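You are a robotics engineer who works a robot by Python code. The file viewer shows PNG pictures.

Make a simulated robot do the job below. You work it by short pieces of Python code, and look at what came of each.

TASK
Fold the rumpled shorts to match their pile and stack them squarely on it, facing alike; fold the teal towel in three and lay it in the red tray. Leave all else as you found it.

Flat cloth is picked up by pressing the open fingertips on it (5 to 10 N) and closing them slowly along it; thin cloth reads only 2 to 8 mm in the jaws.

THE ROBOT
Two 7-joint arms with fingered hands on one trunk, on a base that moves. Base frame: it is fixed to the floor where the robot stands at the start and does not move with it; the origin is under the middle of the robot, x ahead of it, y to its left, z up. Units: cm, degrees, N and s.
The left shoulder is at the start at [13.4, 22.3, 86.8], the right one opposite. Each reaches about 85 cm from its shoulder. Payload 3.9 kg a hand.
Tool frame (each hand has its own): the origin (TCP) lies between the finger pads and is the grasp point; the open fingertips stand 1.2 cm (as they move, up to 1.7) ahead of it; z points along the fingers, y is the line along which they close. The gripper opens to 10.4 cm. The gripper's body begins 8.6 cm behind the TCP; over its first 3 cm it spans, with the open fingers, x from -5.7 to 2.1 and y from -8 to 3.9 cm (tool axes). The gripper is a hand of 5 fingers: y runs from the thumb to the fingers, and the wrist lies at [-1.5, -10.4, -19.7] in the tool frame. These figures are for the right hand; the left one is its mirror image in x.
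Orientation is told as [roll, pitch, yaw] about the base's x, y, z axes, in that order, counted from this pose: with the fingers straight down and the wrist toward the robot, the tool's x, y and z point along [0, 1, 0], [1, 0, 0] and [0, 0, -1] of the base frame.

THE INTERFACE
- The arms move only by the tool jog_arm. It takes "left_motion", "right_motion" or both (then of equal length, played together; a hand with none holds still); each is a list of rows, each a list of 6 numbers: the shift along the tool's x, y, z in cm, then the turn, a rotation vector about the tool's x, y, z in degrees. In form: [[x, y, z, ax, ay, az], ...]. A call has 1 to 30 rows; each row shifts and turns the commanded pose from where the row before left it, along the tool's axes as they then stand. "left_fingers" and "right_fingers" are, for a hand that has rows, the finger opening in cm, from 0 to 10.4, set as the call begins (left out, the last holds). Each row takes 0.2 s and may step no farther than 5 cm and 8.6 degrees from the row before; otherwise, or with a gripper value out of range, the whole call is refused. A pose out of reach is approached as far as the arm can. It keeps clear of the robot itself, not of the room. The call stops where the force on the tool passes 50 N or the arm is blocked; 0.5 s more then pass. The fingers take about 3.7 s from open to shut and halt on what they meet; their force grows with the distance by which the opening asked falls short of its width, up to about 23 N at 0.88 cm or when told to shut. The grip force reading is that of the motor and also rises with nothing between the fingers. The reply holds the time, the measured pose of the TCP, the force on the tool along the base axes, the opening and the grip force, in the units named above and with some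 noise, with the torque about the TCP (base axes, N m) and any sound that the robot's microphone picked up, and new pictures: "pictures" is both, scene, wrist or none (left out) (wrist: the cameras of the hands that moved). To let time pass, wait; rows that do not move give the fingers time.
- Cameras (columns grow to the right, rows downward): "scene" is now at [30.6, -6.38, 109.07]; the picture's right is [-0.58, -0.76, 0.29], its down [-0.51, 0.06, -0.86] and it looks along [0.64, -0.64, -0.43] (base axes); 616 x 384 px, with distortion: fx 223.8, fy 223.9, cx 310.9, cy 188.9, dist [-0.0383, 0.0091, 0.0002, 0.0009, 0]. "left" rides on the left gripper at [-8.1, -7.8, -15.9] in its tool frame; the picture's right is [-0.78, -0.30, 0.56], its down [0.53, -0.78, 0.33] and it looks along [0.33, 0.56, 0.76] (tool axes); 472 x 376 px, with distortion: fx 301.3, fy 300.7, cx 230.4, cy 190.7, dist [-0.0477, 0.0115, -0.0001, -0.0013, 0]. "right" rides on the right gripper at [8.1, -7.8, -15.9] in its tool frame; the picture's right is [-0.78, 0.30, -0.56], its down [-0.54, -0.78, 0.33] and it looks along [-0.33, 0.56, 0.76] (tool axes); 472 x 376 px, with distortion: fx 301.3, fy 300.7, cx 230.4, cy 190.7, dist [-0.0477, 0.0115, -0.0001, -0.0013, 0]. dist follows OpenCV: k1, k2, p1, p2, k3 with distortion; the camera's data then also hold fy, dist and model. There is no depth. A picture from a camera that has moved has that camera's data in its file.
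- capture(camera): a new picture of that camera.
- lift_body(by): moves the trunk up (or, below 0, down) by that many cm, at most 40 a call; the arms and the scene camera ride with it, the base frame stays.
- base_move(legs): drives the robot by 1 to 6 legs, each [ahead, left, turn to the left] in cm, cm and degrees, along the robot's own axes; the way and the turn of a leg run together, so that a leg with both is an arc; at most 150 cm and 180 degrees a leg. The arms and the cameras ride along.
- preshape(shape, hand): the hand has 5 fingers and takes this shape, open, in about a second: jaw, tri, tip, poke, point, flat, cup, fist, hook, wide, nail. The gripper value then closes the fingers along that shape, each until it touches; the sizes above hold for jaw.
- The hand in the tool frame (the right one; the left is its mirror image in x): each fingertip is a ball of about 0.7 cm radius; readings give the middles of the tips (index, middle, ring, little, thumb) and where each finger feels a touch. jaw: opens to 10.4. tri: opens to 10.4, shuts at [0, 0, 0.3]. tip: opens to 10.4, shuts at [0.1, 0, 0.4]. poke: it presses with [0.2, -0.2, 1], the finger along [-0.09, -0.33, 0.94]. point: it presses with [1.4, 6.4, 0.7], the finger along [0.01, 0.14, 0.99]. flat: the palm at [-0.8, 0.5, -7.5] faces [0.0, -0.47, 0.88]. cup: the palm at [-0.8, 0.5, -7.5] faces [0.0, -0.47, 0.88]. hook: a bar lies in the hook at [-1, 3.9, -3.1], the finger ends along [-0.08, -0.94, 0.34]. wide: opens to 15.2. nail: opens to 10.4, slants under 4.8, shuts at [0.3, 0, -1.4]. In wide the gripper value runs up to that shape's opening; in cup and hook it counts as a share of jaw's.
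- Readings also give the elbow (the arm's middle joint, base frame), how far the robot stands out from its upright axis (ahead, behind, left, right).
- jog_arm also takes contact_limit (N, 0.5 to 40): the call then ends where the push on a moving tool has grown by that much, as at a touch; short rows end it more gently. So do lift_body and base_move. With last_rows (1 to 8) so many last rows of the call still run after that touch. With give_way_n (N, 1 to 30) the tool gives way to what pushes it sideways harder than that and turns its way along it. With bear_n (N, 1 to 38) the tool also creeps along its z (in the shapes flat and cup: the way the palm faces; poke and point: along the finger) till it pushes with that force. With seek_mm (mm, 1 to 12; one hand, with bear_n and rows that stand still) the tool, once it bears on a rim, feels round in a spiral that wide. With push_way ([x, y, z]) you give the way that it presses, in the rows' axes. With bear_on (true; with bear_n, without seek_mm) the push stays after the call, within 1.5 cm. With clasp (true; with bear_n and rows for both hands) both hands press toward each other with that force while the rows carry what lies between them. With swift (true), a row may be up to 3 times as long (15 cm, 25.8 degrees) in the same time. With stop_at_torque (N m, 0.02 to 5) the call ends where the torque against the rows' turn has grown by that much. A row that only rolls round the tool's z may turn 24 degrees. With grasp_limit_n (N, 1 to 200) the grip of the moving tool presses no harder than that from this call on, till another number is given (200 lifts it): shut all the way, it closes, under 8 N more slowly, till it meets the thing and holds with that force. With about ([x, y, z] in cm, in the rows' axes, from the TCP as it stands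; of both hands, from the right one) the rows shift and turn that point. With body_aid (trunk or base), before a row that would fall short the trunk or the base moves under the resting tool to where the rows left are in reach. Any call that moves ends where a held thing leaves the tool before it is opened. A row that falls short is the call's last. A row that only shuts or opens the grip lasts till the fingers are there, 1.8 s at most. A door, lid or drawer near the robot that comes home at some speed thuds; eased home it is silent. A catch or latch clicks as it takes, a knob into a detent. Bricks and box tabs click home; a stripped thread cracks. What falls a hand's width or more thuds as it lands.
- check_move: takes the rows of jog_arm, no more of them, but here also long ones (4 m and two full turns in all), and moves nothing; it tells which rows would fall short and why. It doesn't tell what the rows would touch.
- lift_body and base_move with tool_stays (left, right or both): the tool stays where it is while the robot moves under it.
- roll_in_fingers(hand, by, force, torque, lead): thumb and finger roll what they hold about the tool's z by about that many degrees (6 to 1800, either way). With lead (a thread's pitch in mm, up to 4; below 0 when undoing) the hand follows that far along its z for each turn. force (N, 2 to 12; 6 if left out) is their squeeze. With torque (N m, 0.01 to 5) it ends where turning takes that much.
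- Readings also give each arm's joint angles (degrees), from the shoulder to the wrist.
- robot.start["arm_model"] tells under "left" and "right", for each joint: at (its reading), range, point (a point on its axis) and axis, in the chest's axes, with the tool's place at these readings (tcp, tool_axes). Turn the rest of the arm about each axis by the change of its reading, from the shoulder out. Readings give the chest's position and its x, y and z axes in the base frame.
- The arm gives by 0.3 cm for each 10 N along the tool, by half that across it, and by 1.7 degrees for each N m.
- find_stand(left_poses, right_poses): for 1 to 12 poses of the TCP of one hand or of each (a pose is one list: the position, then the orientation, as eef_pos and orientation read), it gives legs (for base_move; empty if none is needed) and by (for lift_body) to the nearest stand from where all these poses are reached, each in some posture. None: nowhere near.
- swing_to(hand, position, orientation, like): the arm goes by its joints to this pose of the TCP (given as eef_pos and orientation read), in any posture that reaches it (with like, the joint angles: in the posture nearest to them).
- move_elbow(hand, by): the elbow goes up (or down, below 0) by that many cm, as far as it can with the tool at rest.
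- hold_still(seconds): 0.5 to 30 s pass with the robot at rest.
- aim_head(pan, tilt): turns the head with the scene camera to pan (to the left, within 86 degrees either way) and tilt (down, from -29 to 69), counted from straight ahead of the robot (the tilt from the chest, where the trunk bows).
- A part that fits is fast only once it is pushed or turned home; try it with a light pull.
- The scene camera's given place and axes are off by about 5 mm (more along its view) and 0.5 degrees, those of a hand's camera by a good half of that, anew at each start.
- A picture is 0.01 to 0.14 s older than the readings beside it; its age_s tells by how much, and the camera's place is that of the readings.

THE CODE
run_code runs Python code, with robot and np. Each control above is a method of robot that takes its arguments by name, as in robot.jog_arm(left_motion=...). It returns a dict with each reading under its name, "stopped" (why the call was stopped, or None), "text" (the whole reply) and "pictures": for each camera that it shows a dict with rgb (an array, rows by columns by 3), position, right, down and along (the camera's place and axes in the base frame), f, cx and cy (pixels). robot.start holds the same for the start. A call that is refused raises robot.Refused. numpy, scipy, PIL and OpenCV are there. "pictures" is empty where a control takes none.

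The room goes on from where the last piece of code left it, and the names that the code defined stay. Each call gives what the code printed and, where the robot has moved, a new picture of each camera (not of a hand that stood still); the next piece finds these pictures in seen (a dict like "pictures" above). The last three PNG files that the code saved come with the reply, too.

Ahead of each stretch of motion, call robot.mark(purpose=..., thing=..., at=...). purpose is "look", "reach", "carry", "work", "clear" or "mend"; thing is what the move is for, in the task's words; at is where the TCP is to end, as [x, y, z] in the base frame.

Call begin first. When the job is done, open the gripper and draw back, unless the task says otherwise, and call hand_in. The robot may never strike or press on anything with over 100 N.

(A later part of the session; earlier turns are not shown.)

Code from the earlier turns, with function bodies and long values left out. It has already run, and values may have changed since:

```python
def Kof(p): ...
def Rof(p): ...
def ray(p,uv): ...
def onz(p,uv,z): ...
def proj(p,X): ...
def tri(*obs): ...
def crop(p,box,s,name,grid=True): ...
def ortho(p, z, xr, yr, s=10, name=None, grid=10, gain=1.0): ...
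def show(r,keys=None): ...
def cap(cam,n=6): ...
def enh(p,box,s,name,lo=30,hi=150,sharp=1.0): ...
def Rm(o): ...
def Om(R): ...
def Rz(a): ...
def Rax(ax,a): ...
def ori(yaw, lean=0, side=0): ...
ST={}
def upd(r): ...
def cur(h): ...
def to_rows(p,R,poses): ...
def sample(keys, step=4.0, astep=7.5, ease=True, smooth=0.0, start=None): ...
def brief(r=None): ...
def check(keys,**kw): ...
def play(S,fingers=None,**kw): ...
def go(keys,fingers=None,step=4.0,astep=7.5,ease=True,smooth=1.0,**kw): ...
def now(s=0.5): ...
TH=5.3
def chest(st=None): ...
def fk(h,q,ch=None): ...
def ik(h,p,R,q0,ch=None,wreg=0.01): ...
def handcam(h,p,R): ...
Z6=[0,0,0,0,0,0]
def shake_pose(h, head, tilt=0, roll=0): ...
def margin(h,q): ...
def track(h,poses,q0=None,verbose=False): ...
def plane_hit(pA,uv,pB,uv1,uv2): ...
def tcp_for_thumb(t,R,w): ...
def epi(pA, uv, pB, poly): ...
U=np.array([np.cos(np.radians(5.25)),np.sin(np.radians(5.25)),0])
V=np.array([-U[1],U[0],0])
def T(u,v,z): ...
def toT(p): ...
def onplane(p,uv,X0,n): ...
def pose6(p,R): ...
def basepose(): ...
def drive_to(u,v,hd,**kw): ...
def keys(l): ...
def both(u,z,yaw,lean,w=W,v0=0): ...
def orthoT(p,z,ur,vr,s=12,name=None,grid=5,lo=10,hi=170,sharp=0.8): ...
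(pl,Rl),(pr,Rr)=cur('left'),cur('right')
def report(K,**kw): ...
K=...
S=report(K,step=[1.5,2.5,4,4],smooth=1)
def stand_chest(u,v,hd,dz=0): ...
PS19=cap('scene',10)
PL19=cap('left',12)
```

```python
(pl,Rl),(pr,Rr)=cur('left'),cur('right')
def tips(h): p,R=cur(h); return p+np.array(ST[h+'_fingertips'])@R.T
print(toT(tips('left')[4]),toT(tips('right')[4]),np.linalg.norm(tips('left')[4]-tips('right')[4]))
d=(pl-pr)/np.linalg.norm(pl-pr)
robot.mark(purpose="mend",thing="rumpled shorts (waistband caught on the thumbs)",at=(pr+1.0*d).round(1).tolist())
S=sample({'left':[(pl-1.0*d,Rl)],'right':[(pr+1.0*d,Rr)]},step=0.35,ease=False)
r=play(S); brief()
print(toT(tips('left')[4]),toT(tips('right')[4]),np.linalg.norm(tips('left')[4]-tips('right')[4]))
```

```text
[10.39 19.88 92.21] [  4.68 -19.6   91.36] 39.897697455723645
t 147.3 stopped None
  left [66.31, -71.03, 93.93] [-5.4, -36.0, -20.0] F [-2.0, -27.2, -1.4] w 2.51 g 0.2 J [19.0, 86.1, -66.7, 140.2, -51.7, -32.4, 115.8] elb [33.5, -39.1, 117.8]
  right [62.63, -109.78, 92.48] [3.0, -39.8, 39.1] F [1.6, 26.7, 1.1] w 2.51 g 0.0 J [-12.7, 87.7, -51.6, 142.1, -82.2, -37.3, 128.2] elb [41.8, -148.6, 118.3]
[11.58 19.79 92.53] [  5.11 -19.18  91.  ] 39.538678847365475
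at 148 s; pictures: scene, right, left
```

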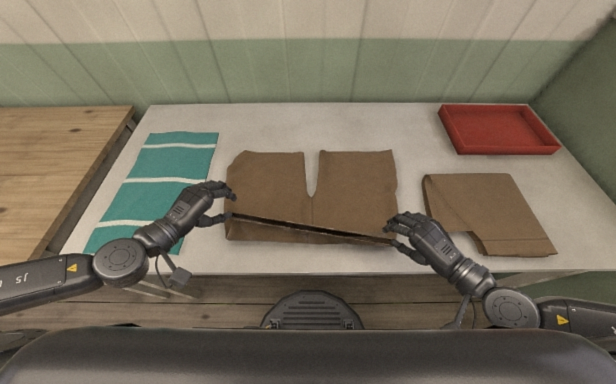

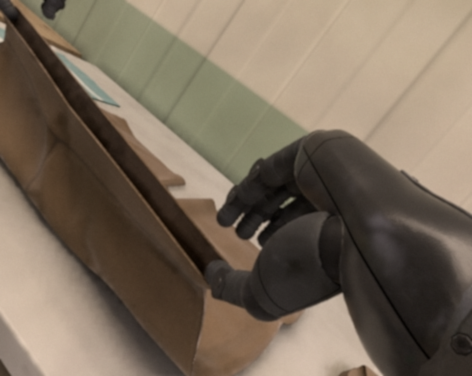

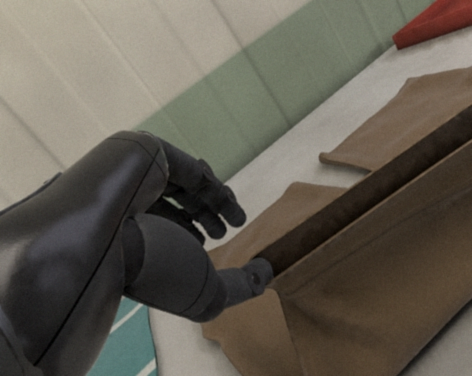

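```python
K={'left':[(T(10.5,18.3,93.3),ori(TH-30,36)),(T(5,17.4,91),ori(TH-36,36)),(T(0.7,17.3,87),ori(TH-40,36)),(T(-1,17.2,83.3),ori(TH-40,35))],
   'right':[(T(6.5,-17.7,92.3),ori(TH+36,38)),(T(4.5,-17.7,90.7),ori(TH+38,37)),(T(0.7,-17.7,87),ori(TH+40,36)),(T(-1,-17.7,83.3),ori(TH+40,35))]}
S=report(K,step=[1.2,2,2,1.5],smooth=0.5)
robot.mark(purpose="mend",thing="rumpled shorts (lay the waistband back)",at=T(-1,-17.7,83.3).round(1).tolist())
r=play(S); brief()
print(toT(tips('left')[4]),toT(tips('right')[4]),np.linalg.norm(tips('left')[4]-tips('right')[4]))
PS20=cap('scene',6)
orthoT(PS20,80.4,(-10,55),(-40,40),s=15,name='a.png')
```

```text
left [ -3.  79. -79. 132. -95. -41. 125.] err 0.0 margin 0 elb [-19.  54. 113.] wr [-15.  31.  93.]
right [-12.  79. -68. 131. -97. -39. 127.] err 0.0 margin 1 elb [-20. -54. 113.] wr [-15. -32.  93.]
13 rows: every row is in reach
t 151.7 stopped None
  left [52.73, -73.97, 83.22] [1.3, -34.9, -35.4] F [0.7, -10.4, 0.3] w 2.49 g 0.0 J [0.6, 80.2, -81.4, 131.0, -96.3, -42.2, 127.1] elb [31.8, -39.9, 113.9]
  right [55.5, -110.49, 83.2] [-1.0, -34.5, 45.5] F [-0.9, 11.2, 0.3] w 2.3 g 0.0 J [-20.2, 78.8, -59.5, 131.5, -98.1, -37.9, 127.0] elb [39.3, -148.0, 113.5]
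[-1.64 19.17 81.78] [ -2.16 -19.36  81.89] 38.52622707099731
at 152 s; pictures: scene, right, left, a.png
```

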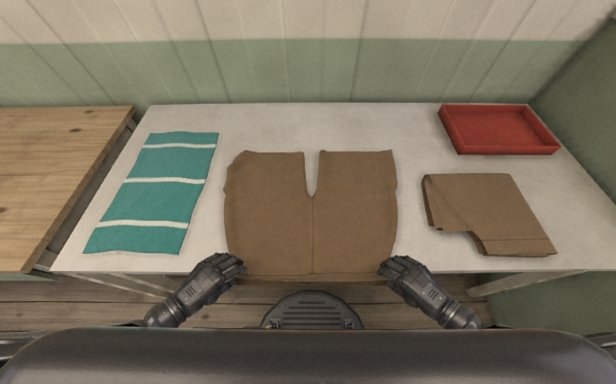

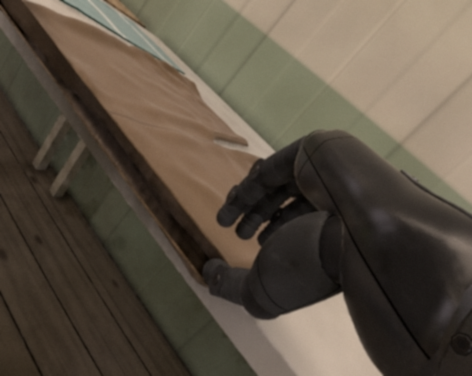

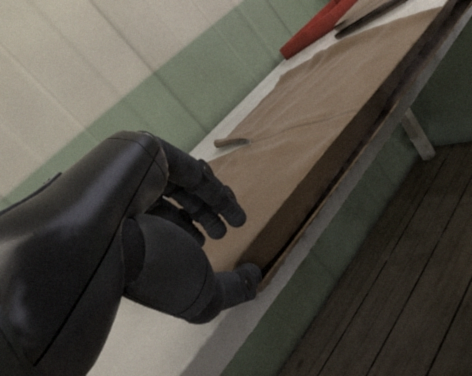

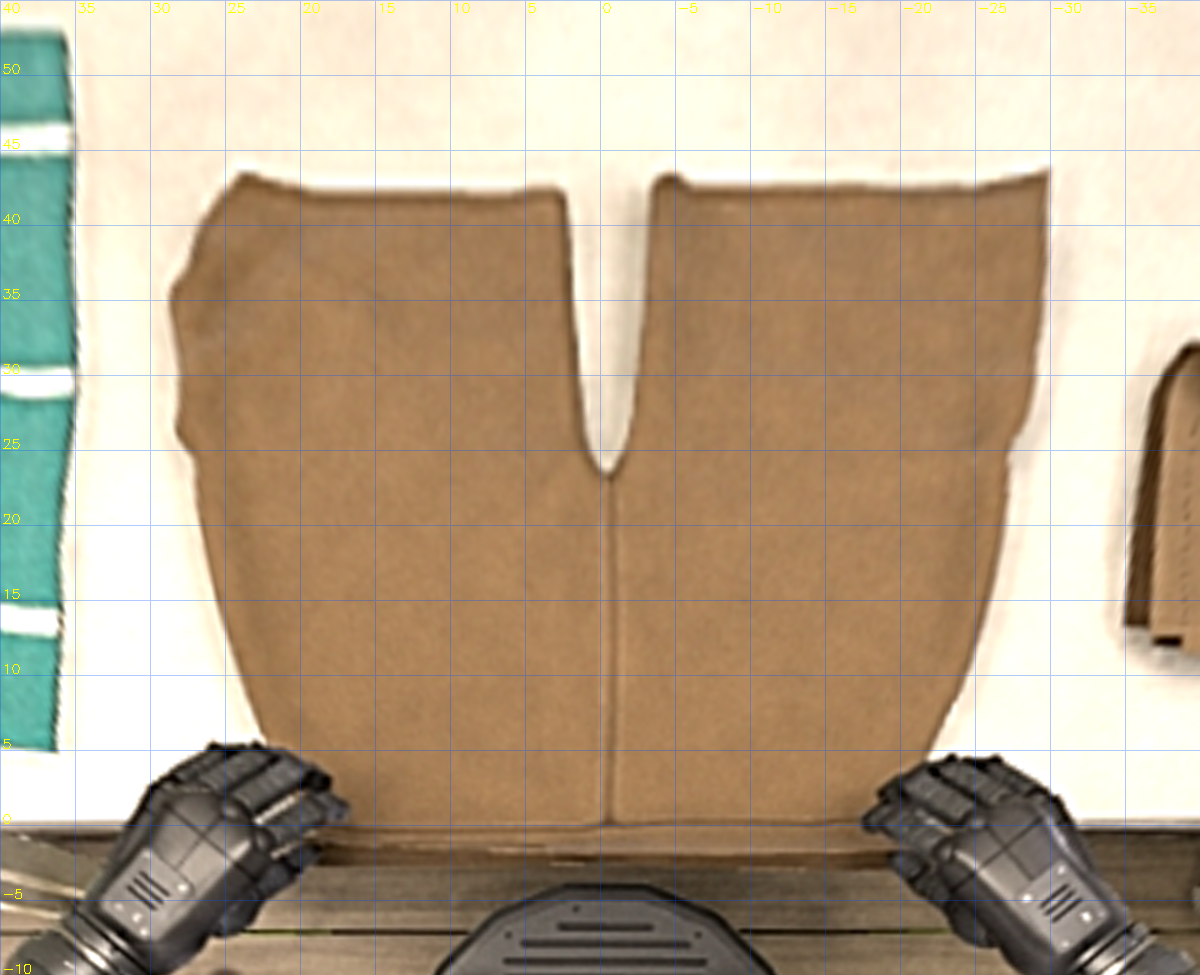

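```python
(pl,Rl),(pr,Rr)=cur('left'),cur('right')
Zv=np.array([0,0,1.])
K={'left':[(pl-2.2*V,Rl),(pl-2.6*V-3.2*U+1.0*Zv,Rl),(pl-2.0*V-3.5*U+3.5*Zv,Rl)],'right':[(pr+2.2*V,Rr),(pr+2.6*V-3.2*U+1.0*Zv,Rr),(pr+2.0*V-3.5*U+3.5*Zv,Rr)]}
S=report(K,step=1.0,smooth=0)
robot.mark(purpose="clear",thing="rumpled shorts",at=K['right'][-1][0].round(1).tolist())
r=play(S); brief()
print(toT(tips('left')[4]),toT(tips('right')[4]),np.linalg.norm(tips('left')[4]-tips('right')[4]))
PS21=cap('scene',6)
orthoT(PS21,80.4,(-10,55),(-40,40),s=15,name='a.png')
```

```text
left [ -7.  82. -81. 140. -94. -46. 117.] err 0.0 margin 4 elb [-19.  54. 115.] wr [-18.  30.  97.]
right [-16.  82. -72. 140. -95. -44. 117.] err 0.0 margin 4 elb [-20. -55. 115.] wr [-19. -30.  97.]
10 rows: every row is in reach
t 155.2 stopped None
  left [49.56, -75.99, 86.52] [1.9, -34.5, -35.9] F [0.0, 0.2, 0.1] w 2.34 g 0.1 J [-4.2, 82.5, -83.5, 139.3, -94.4, -45.9, 117.1] elb [31.2, -39.7, 115.2]
  right [52.1, -109.12, 86.47] [-1.5, -34.1, 46.0] F [-0.2, -0.1, 0.1] w 2.32 g 0.1 J [-25.4, 81.4, -61.7, 139.6, -95.3, -42.6, 116.8] elb [39.2, -148.3, 115.0]
[-4.98 17.46 85.09] [ -5.42 -17.7   85.17] 35.164962337785404
at 155 s; pictures: scene, right, left, a.png
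```

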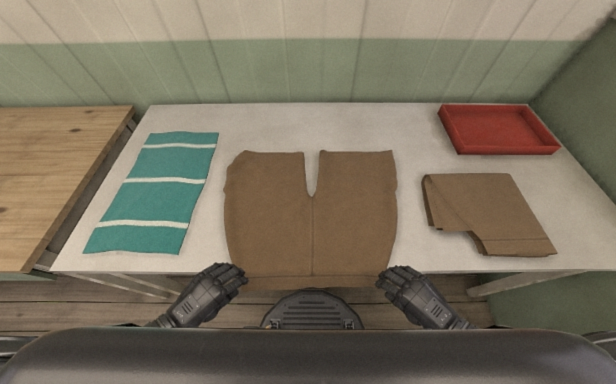

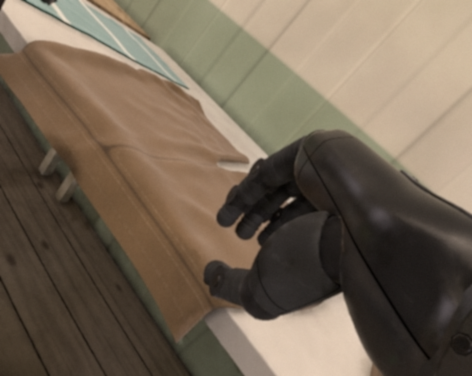

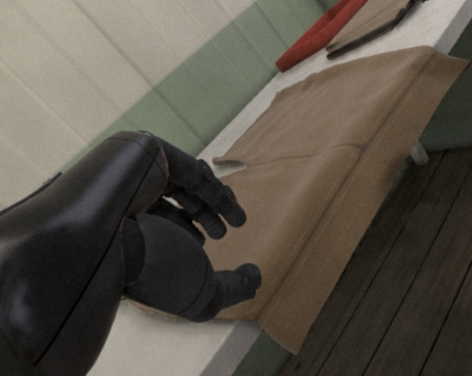

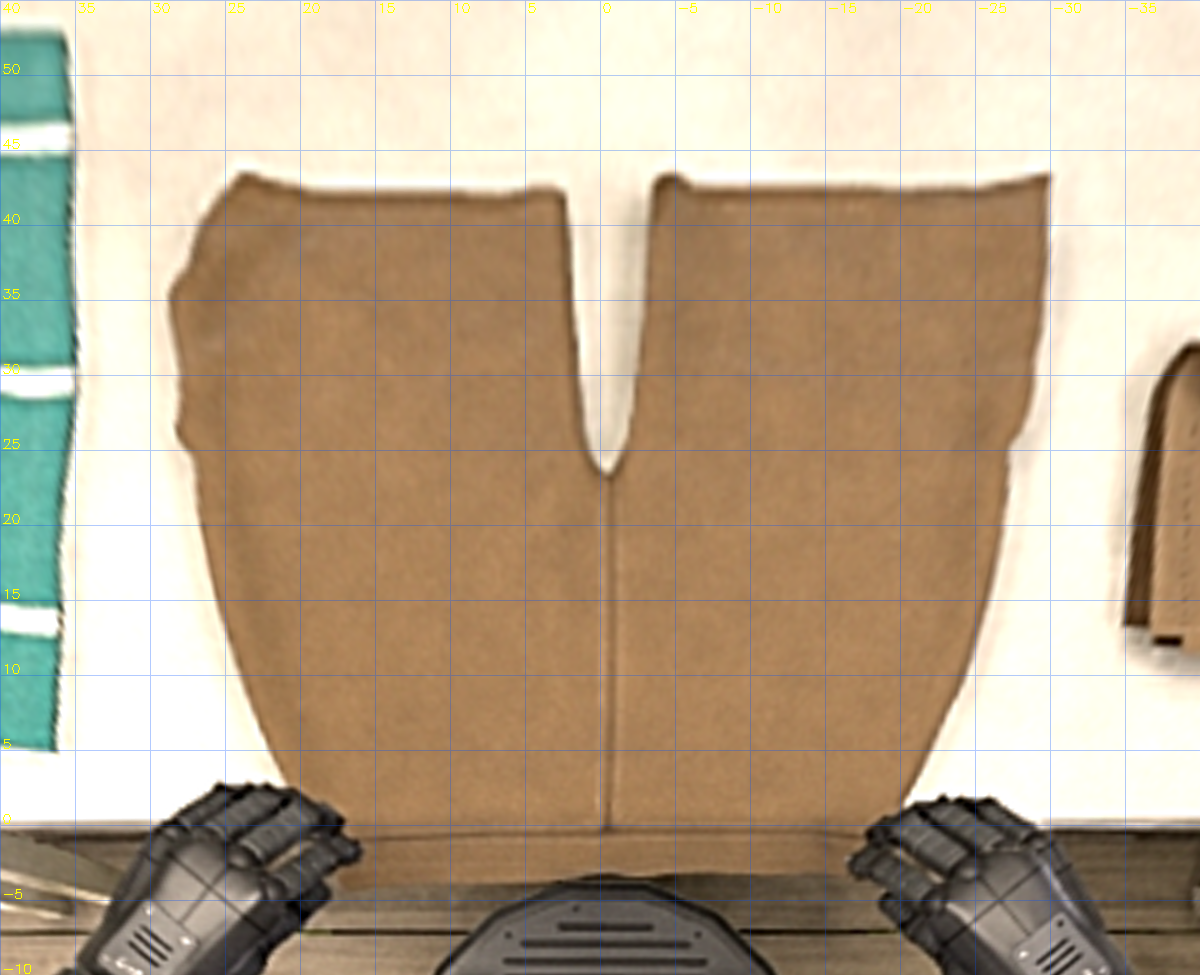

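```python
K={'left':[(T(2,20,90),ori(TH-38,38)),(T(18,26,95),ori(TH-25,35)),(T(37,32,91),ori(TH-60,5))],
   'right':[(T(2,-20.5,90),ori(TH+38,38)),(T(12,-21,92),ori(TH+33,38)),(T(24,-22,95),ori(TH+30,25))]}
S=report(K,step=4,smooth=1)
print(proj(handcam('left',*K['left'][-1]),[T(42,24,80.5),T(35,29,80.5),T(42,15,80.5)]))
robot.mark(purpose="reach",thing="rumpled shorts (tucked hem corner)",at=T(37,32,91).round(1).tolist())
r=play(S,fingers={'left':4.0,'right':4.0}); brief()
PS22=cap('scene',8);PL22=cap('left',16);PR22=cap('right',8)
enh(PL22,(200,40,472,340),4,'b.png',10,125,1.0)
```

```text
left [  95.   47. -124.   60.  -24.   47.  100.] err 0.1 margin 4 elb [  5.  45. 122.] wr [ 32.  43. 110.]
right [ 48.  75. -69. 125.  24. -25.  52.] err 0.0 margin 4 elb [-11. -54. 115.] wr [  9. -32. 108.]
14 rows: every row is in reach
[[264.85 199.19]
 [325.41 245.59]
 [274.89 129.61]]
t 160.7 stopped None
  left [88.75, -56.66, 90.95] [0.0, -4.9, -54.3] F [-0.2, 0.0, 0.1] w 3.67 g 0.1 J [83.9, 51.8, -101.0, 62.2, 134.6, -50.8, -69.3] elb [53.8, -45.4, 118.3]
  right [80.87, -111.7, 94.88] [0.3, -25.0, 35.5] F [0.0, -0.1, 0.1] w 3.99 g 0.0 J [43.5, 75.0, -64.6, 125.6, 25.9, -25.3, 49.3] elb [48.7, -146.5, 114.5]
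at 161 s; pictures: scene, right, left, b.png
```

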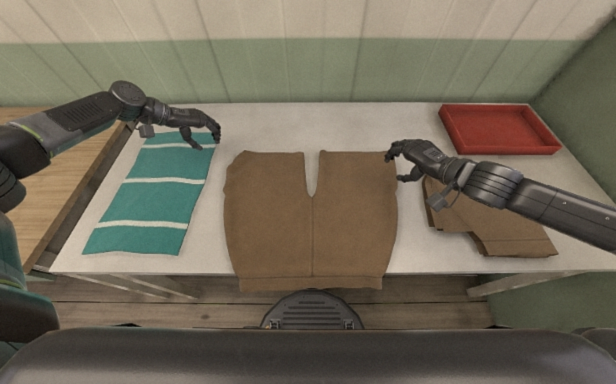

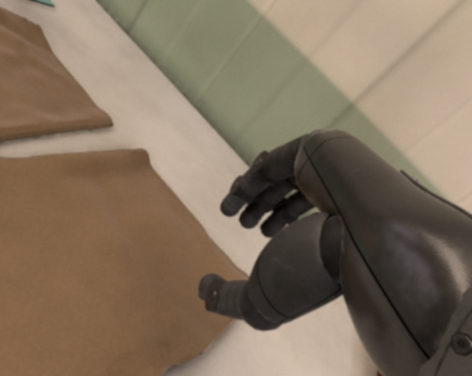

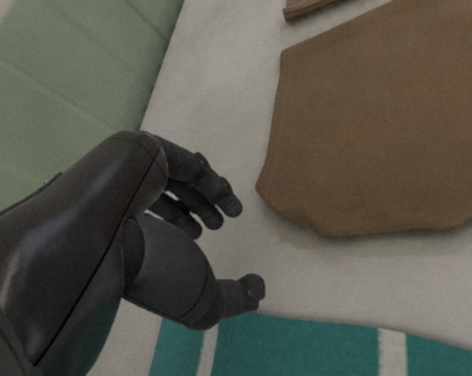

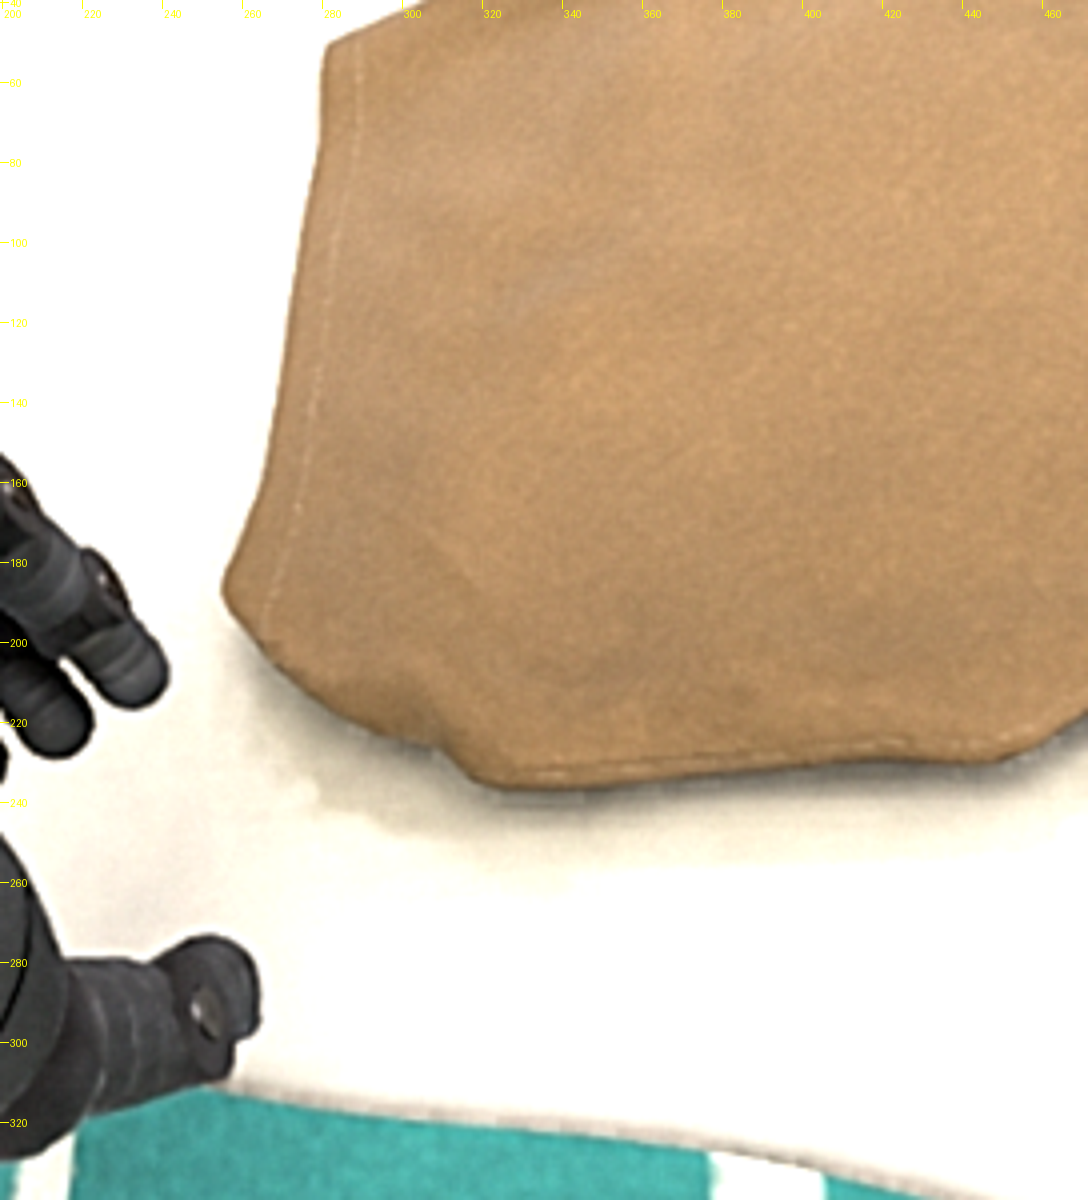

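```python
print(toT(tri((PL22,(254.5,188)),(PS22,(245,150.5)))[0]),toT(tri((PL22,(322,235)),(PS22,(226.5,168)))[0]),toT(onz(PL22,[(370,233),(400,230)],80.6)))
Rg=ori(TH-85)
K={'left':[(T(31.5,27.2,85),Rg),(T(31,26.8,82.6),Rg)]}
S=report(K,step=[3,1.5])
robot.mark(purpose="reach",thing="rumpled shorts (tucked hem corner)",at=T(31,26.8,81.3).round(1).tolist())
r=play(S,fingers={'left':4.5})
r=go({'left':[(T(31,26.8,80.4),Rg)]},step=0.4,ease=False,contact_limit=4); brief(); print(toT(tips('left')))
PL23=cap('left',4);enh(PL23,(150,100,472,376),4,'b.png',10,125,1.0)
```

```text
[42.72 23.27 81.26] [35.   28.45 80.87] [[31.31 28.04 80.6 ]
 [29.08 27.81 80.6 ]]
left [ 65.  46. -81.  63. 117. -63. -82.] err 0.0 margin 33 elb [  3.  44. 111.] wr [ 32.  37. 102.]
7 rows: every row is in reach
STOP stopped in row 6 (left hand): the force on the tool changed by as much as was asked; the commanded pose now lies on the row's line, as far along as the tool got
t 164.2 stopped stopped in row 6 (left hand): the force on the tool changed by as much as was asked; the commanded pose now lies on the row's line, as far along as the tool got
  left [83.3, -62.48, 81.37] [-0.2, -0.3, -79.5] F [-0.1, 0.2, 0.8] w 4.38 g 0.1 J [74.7, 45.4, -101.0, 62.1, 132.3, -56.4, -88.3] elb [55.7, -47.8, 114.0]
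  right [80.86, -111.7, 94.88] [0.4, -25.0, 35.5] F [-0.3, 0.1, 0.2] w 3.99 g 0.0 J [43.7, 75.2, -64.6, 125.8, 26.2, -25.4, 49.2] elb [48.7, -146.6, 114.4]
[[30.78 23.83 80.97]
 [32.44 23.91 81.04]
 [34.07 24.08 81.36]
 [35.63 23.96 82.57]
 [30.77 29.78 81.08]]
at 164 s; pictures: scene, left, b.png
```

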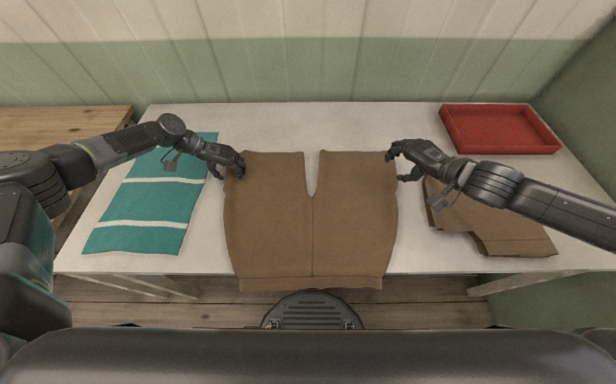

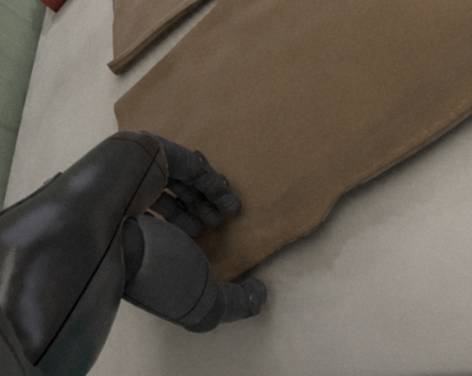

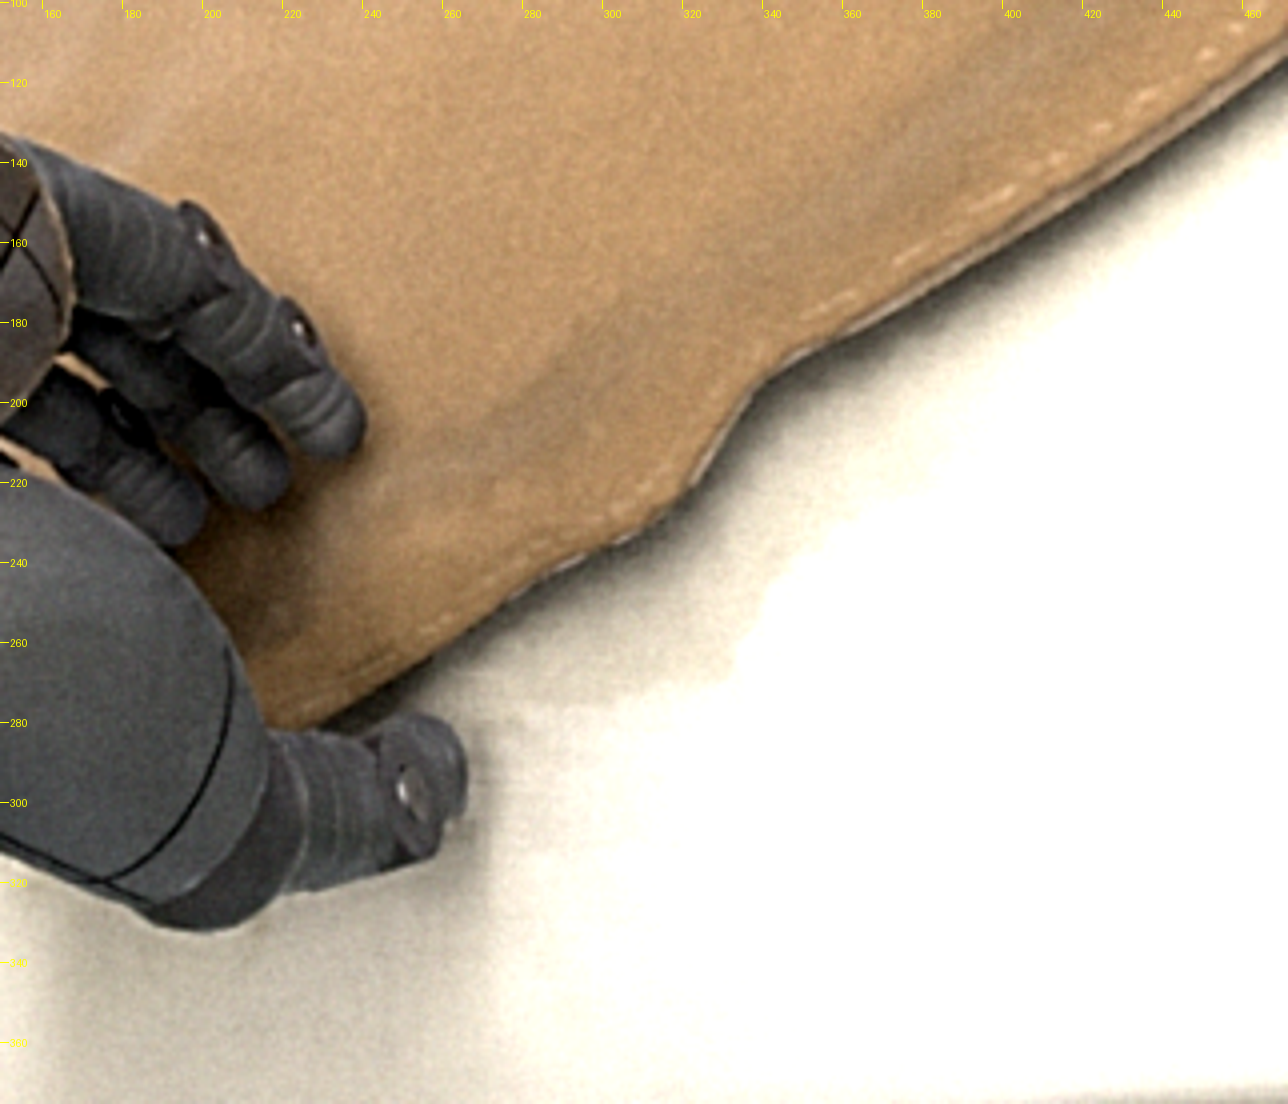

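```python
r=upd(robot.jog_arm(left_motion=[[0,0.18,0,0,0,0]]*8+[Z6]*2,left_fingers=0,bear_n=5)); brief(); print(toT(tips('left')))
PL24=cap('left',3);enh(PL24,(150,100,472,376),4,'a.png',10,125,1.0)
robot.mark(purpose="work",thing="rumpled shorts (free the hem corner)",at=T(31,22,89.5).round(1).tolist())
r=go({'left':[(T(31,25,84.5),Rg),(T(31,22,89.5),Rg)]},step=1.5); now(0.5); brief()
PL25=cap('left',6);enh(PL25,(150,100,472,376),4,'b.png',10,125,1.0)
PS25=cap('scene',8);enh(PS25,(190,110,320,220),10,'c.png',10,160,1.0)
```

```text
t 166.7 stopped None
  left [83.55, -63.95, 81.41] [-0.1, -0.3, -79.6] F [-0.6, -0.1, 5.2] w 0.0 g 23.4 J [74.7, 44.4, -100.9, 63.1, 131.3, -55.2, -86.4] elb [56.1, -48.19, 114.0]
  right [80.8, -111.73, 94.9] [0.3, -25.1, 35.5] F [-0.2, 0.1, 0.1] w 3.99 g 0.0 J [43.7, 75.2, -64.6, 125.8, 26.2, -25.4, 49.2] elb [48.7, -146.6, 114.4]
[[30.75 24.66 80.88]
 [32.24 24.91 81.01]
 [33.95 25.5  81.43]
 [35.44 25.47 82.59]
 [31.23 26.27 81.03]]
t 169.5 stopped None
  left [83.7, -67.21, 89.24] [-0.2, 0.3, -79.6] F [-0.3, -0.2, -0.6] w 0.0 g 22.6 J [84.5, 46.8, -102.3, 74.8, 127.0, -56.2, -72.8] elb [56.0, -47.19, 118.2]
  right [80.86, -111.72, 94.88] [0.4, -25.0, 35.5] F [-0.3, 0.1, 0.1] w 3.99 g 0.1 J [43.6, 75.1, -64.6, 125.8, 26.1, -25.4, 49.3] elb [48.7, -146.6, 114.4]
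at 170 s; pictures: scene, left, a.png, b.png, c.png
```

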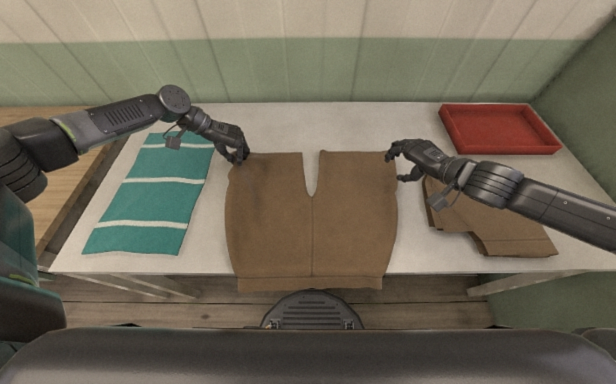

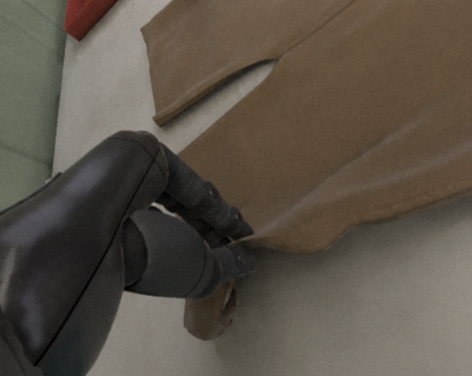

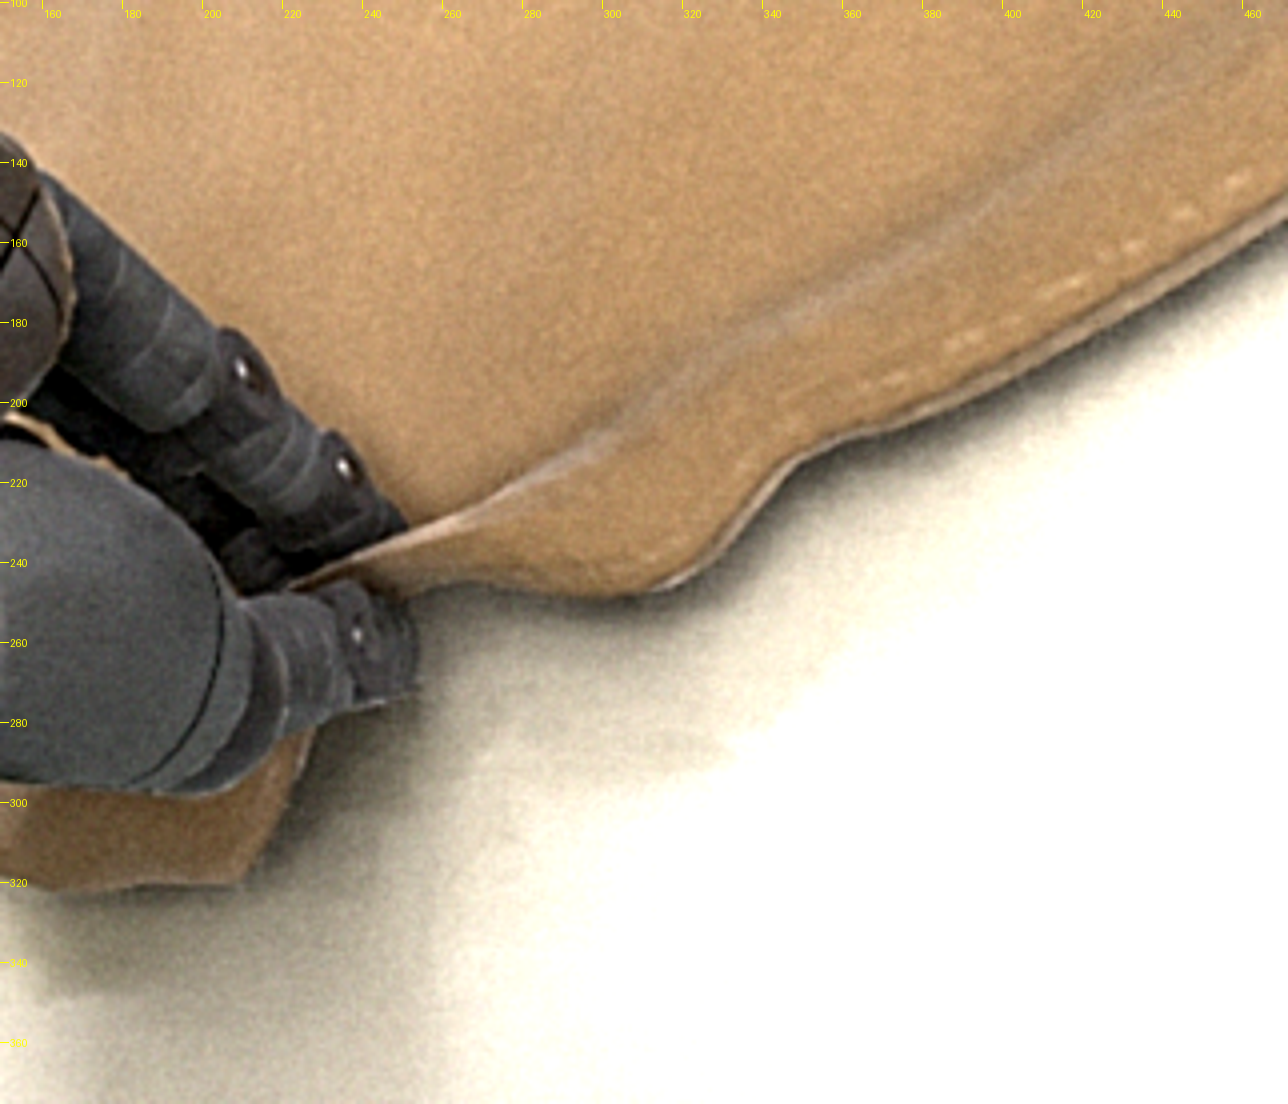

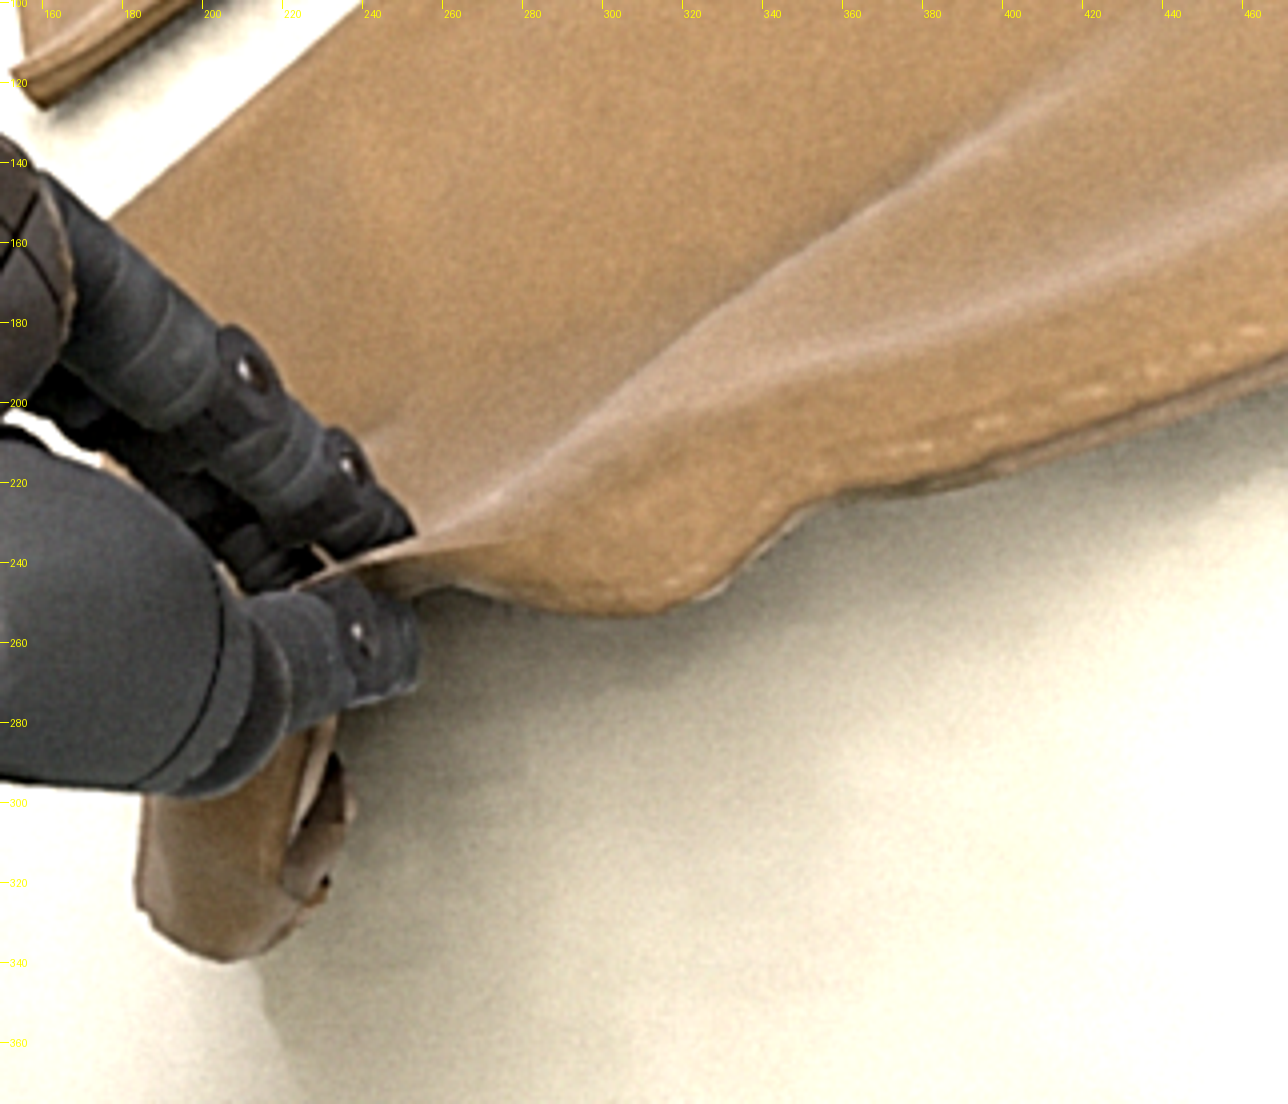

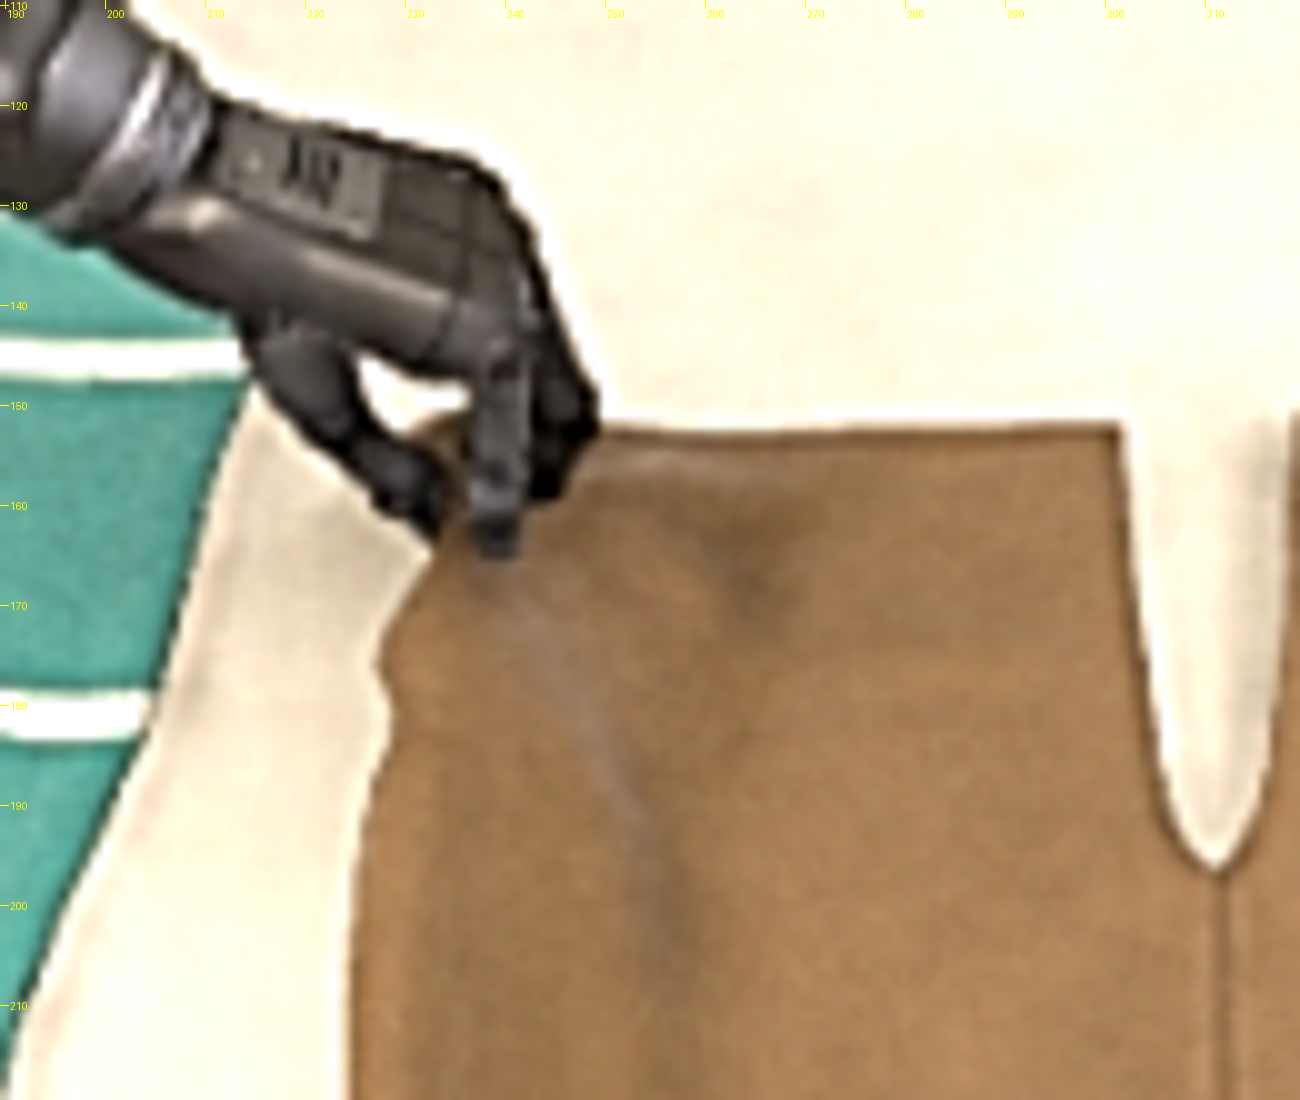

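```python
PL25=cap('left',24);enh(PL25,(165,265,265,355),13,'b.png',5,85,1.5)
PR25=cap('right',12);enh(PR25,(0,0,140,150),7,'a.png',10,150,1.0)
print(toT(PL25['position']),toT(ray(PL25,(210,320))[0]*25+PL25['position']),toT(onz(PL25,(210,338),80)),toT(onz(PL25,(210,338),84)))
```

```text
[ 22.32  28.95 105.12] [36.86 24.9  85.19] [[41.03 25.39 80.  ]] [[38.05 25.96 84.  ]]
at 170 s; pictures: b.png, a.png
```

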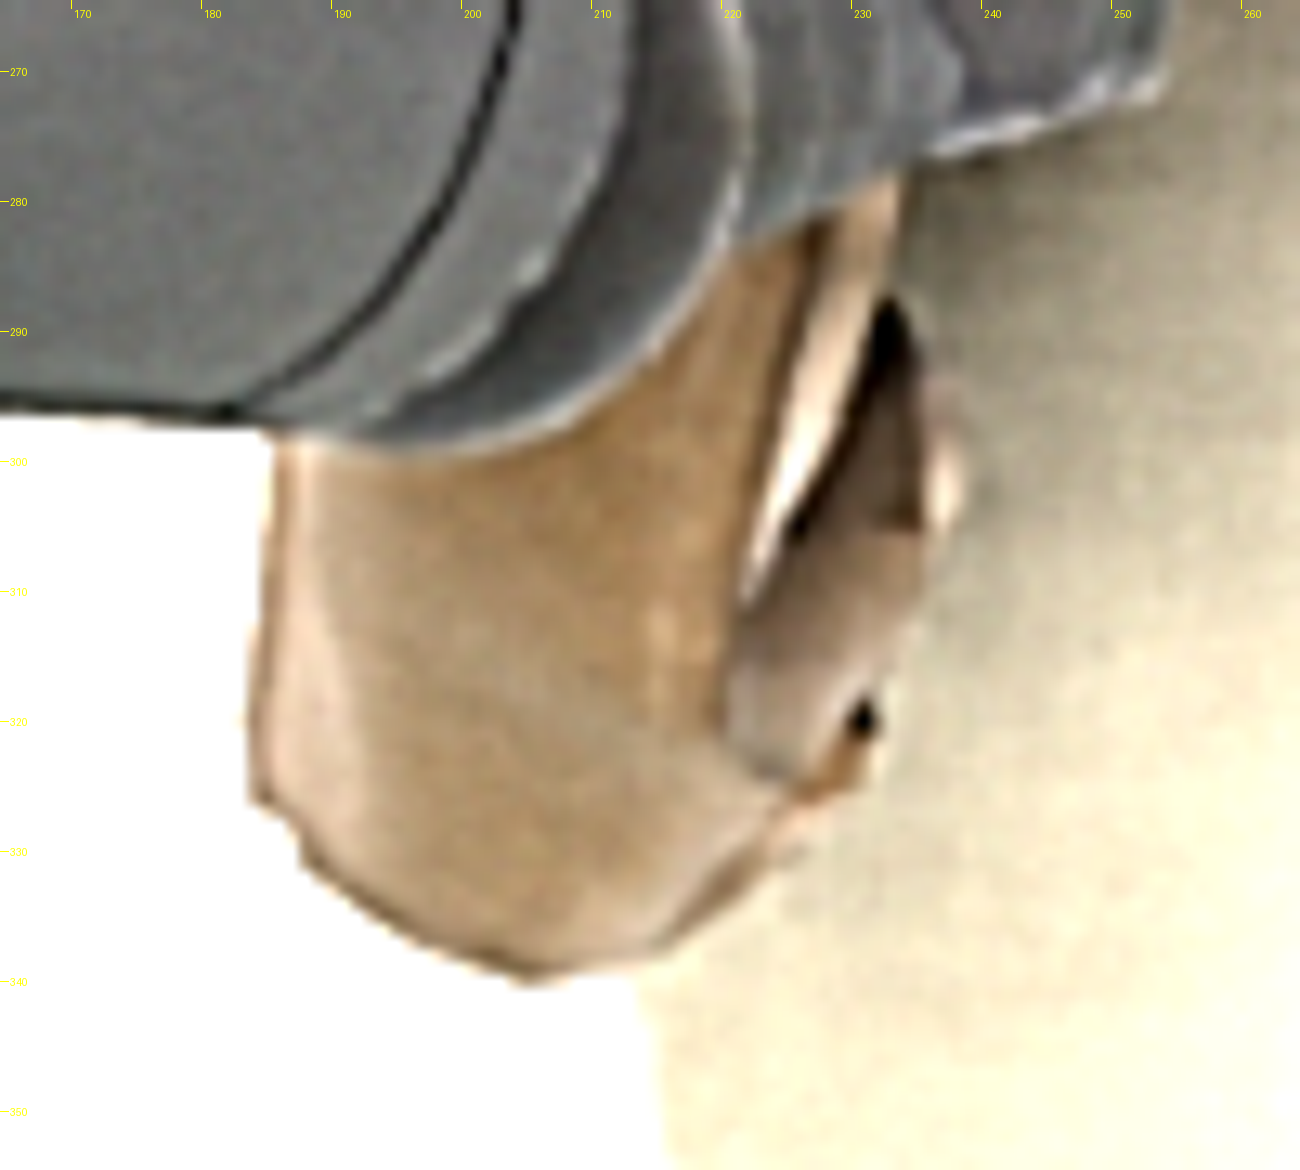

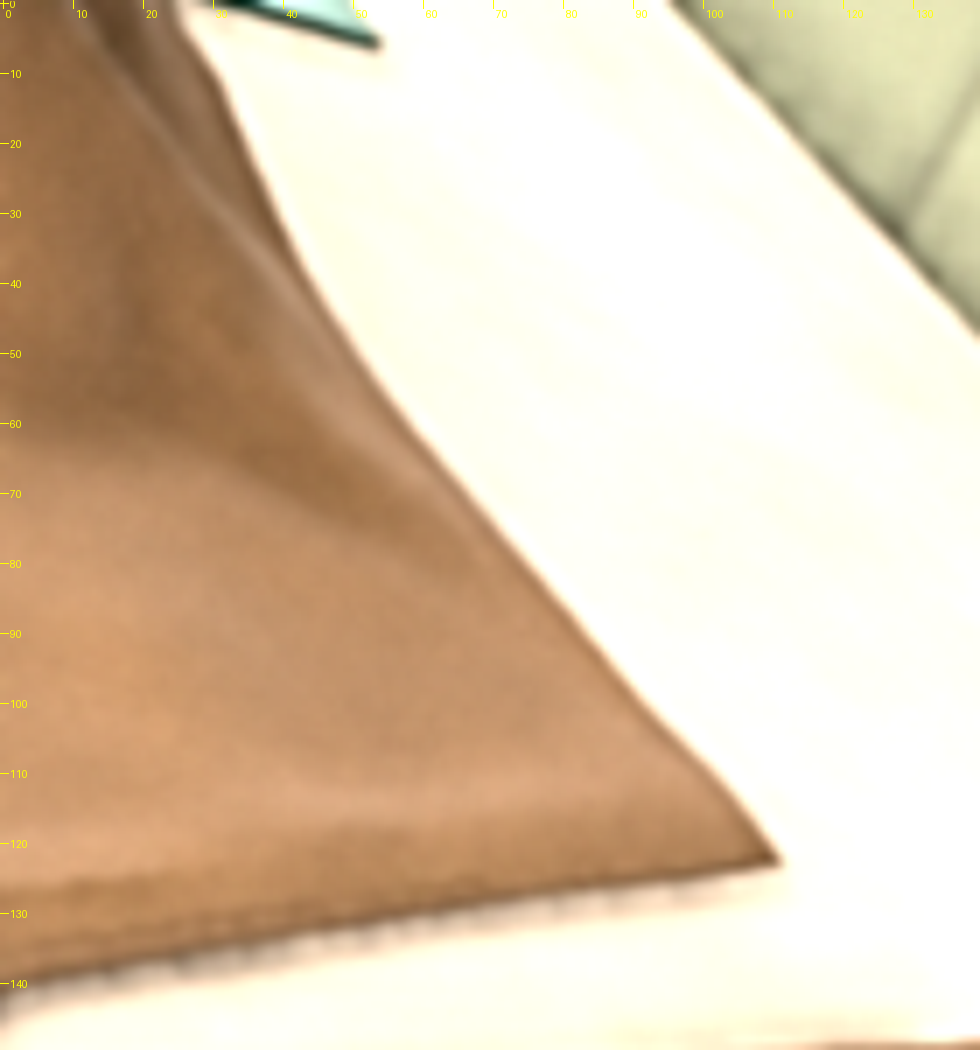

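```python
K={'left':[(T(30.5,16.5,96),ori(TH-85,-20))]}
S=report(K,step=3)
r=play(S); now(0.8); brief()
PL26=cap('left',12);enh(PL26,(150,200,330,376),7,'b.png',5,95,1.5)
PS26=cap('scene',12);enh(PS26,(190,100,320,220),10,'c.png',10,160,1.0)
```

```text
left [ 92.  36. -98.  81. 103. -70. -42.] err 0.0 margin 42 elb [  9.  40. 122.] wr [ 32.  20. 118.]
5 rows: every row is in reach
t 172.1 stopped None
  left [83.67, -72.82, 96.01] [0.4, 19.7, -79.5] F [-0.4, -0.2, -1.1] w 0.0 g 23.2 J [101.4, 34.8, -112.2, 82.6, 113.1, -62.1, -44.6] elb [60.4, -52.1, 125.5]
  right [80.88, -111.77, 94.86] [0.4, -25.0, 35.5] F [-0.4, 0.2, 0.1] w 3.99 g 0.0 J [43.8, 75.2, -64.6, 125.8, 26.3, -25.4, 49.2] elb [48.7, -146.6, 114.4]
at 172 s; pictures: scene, left, b.png, c.png
```

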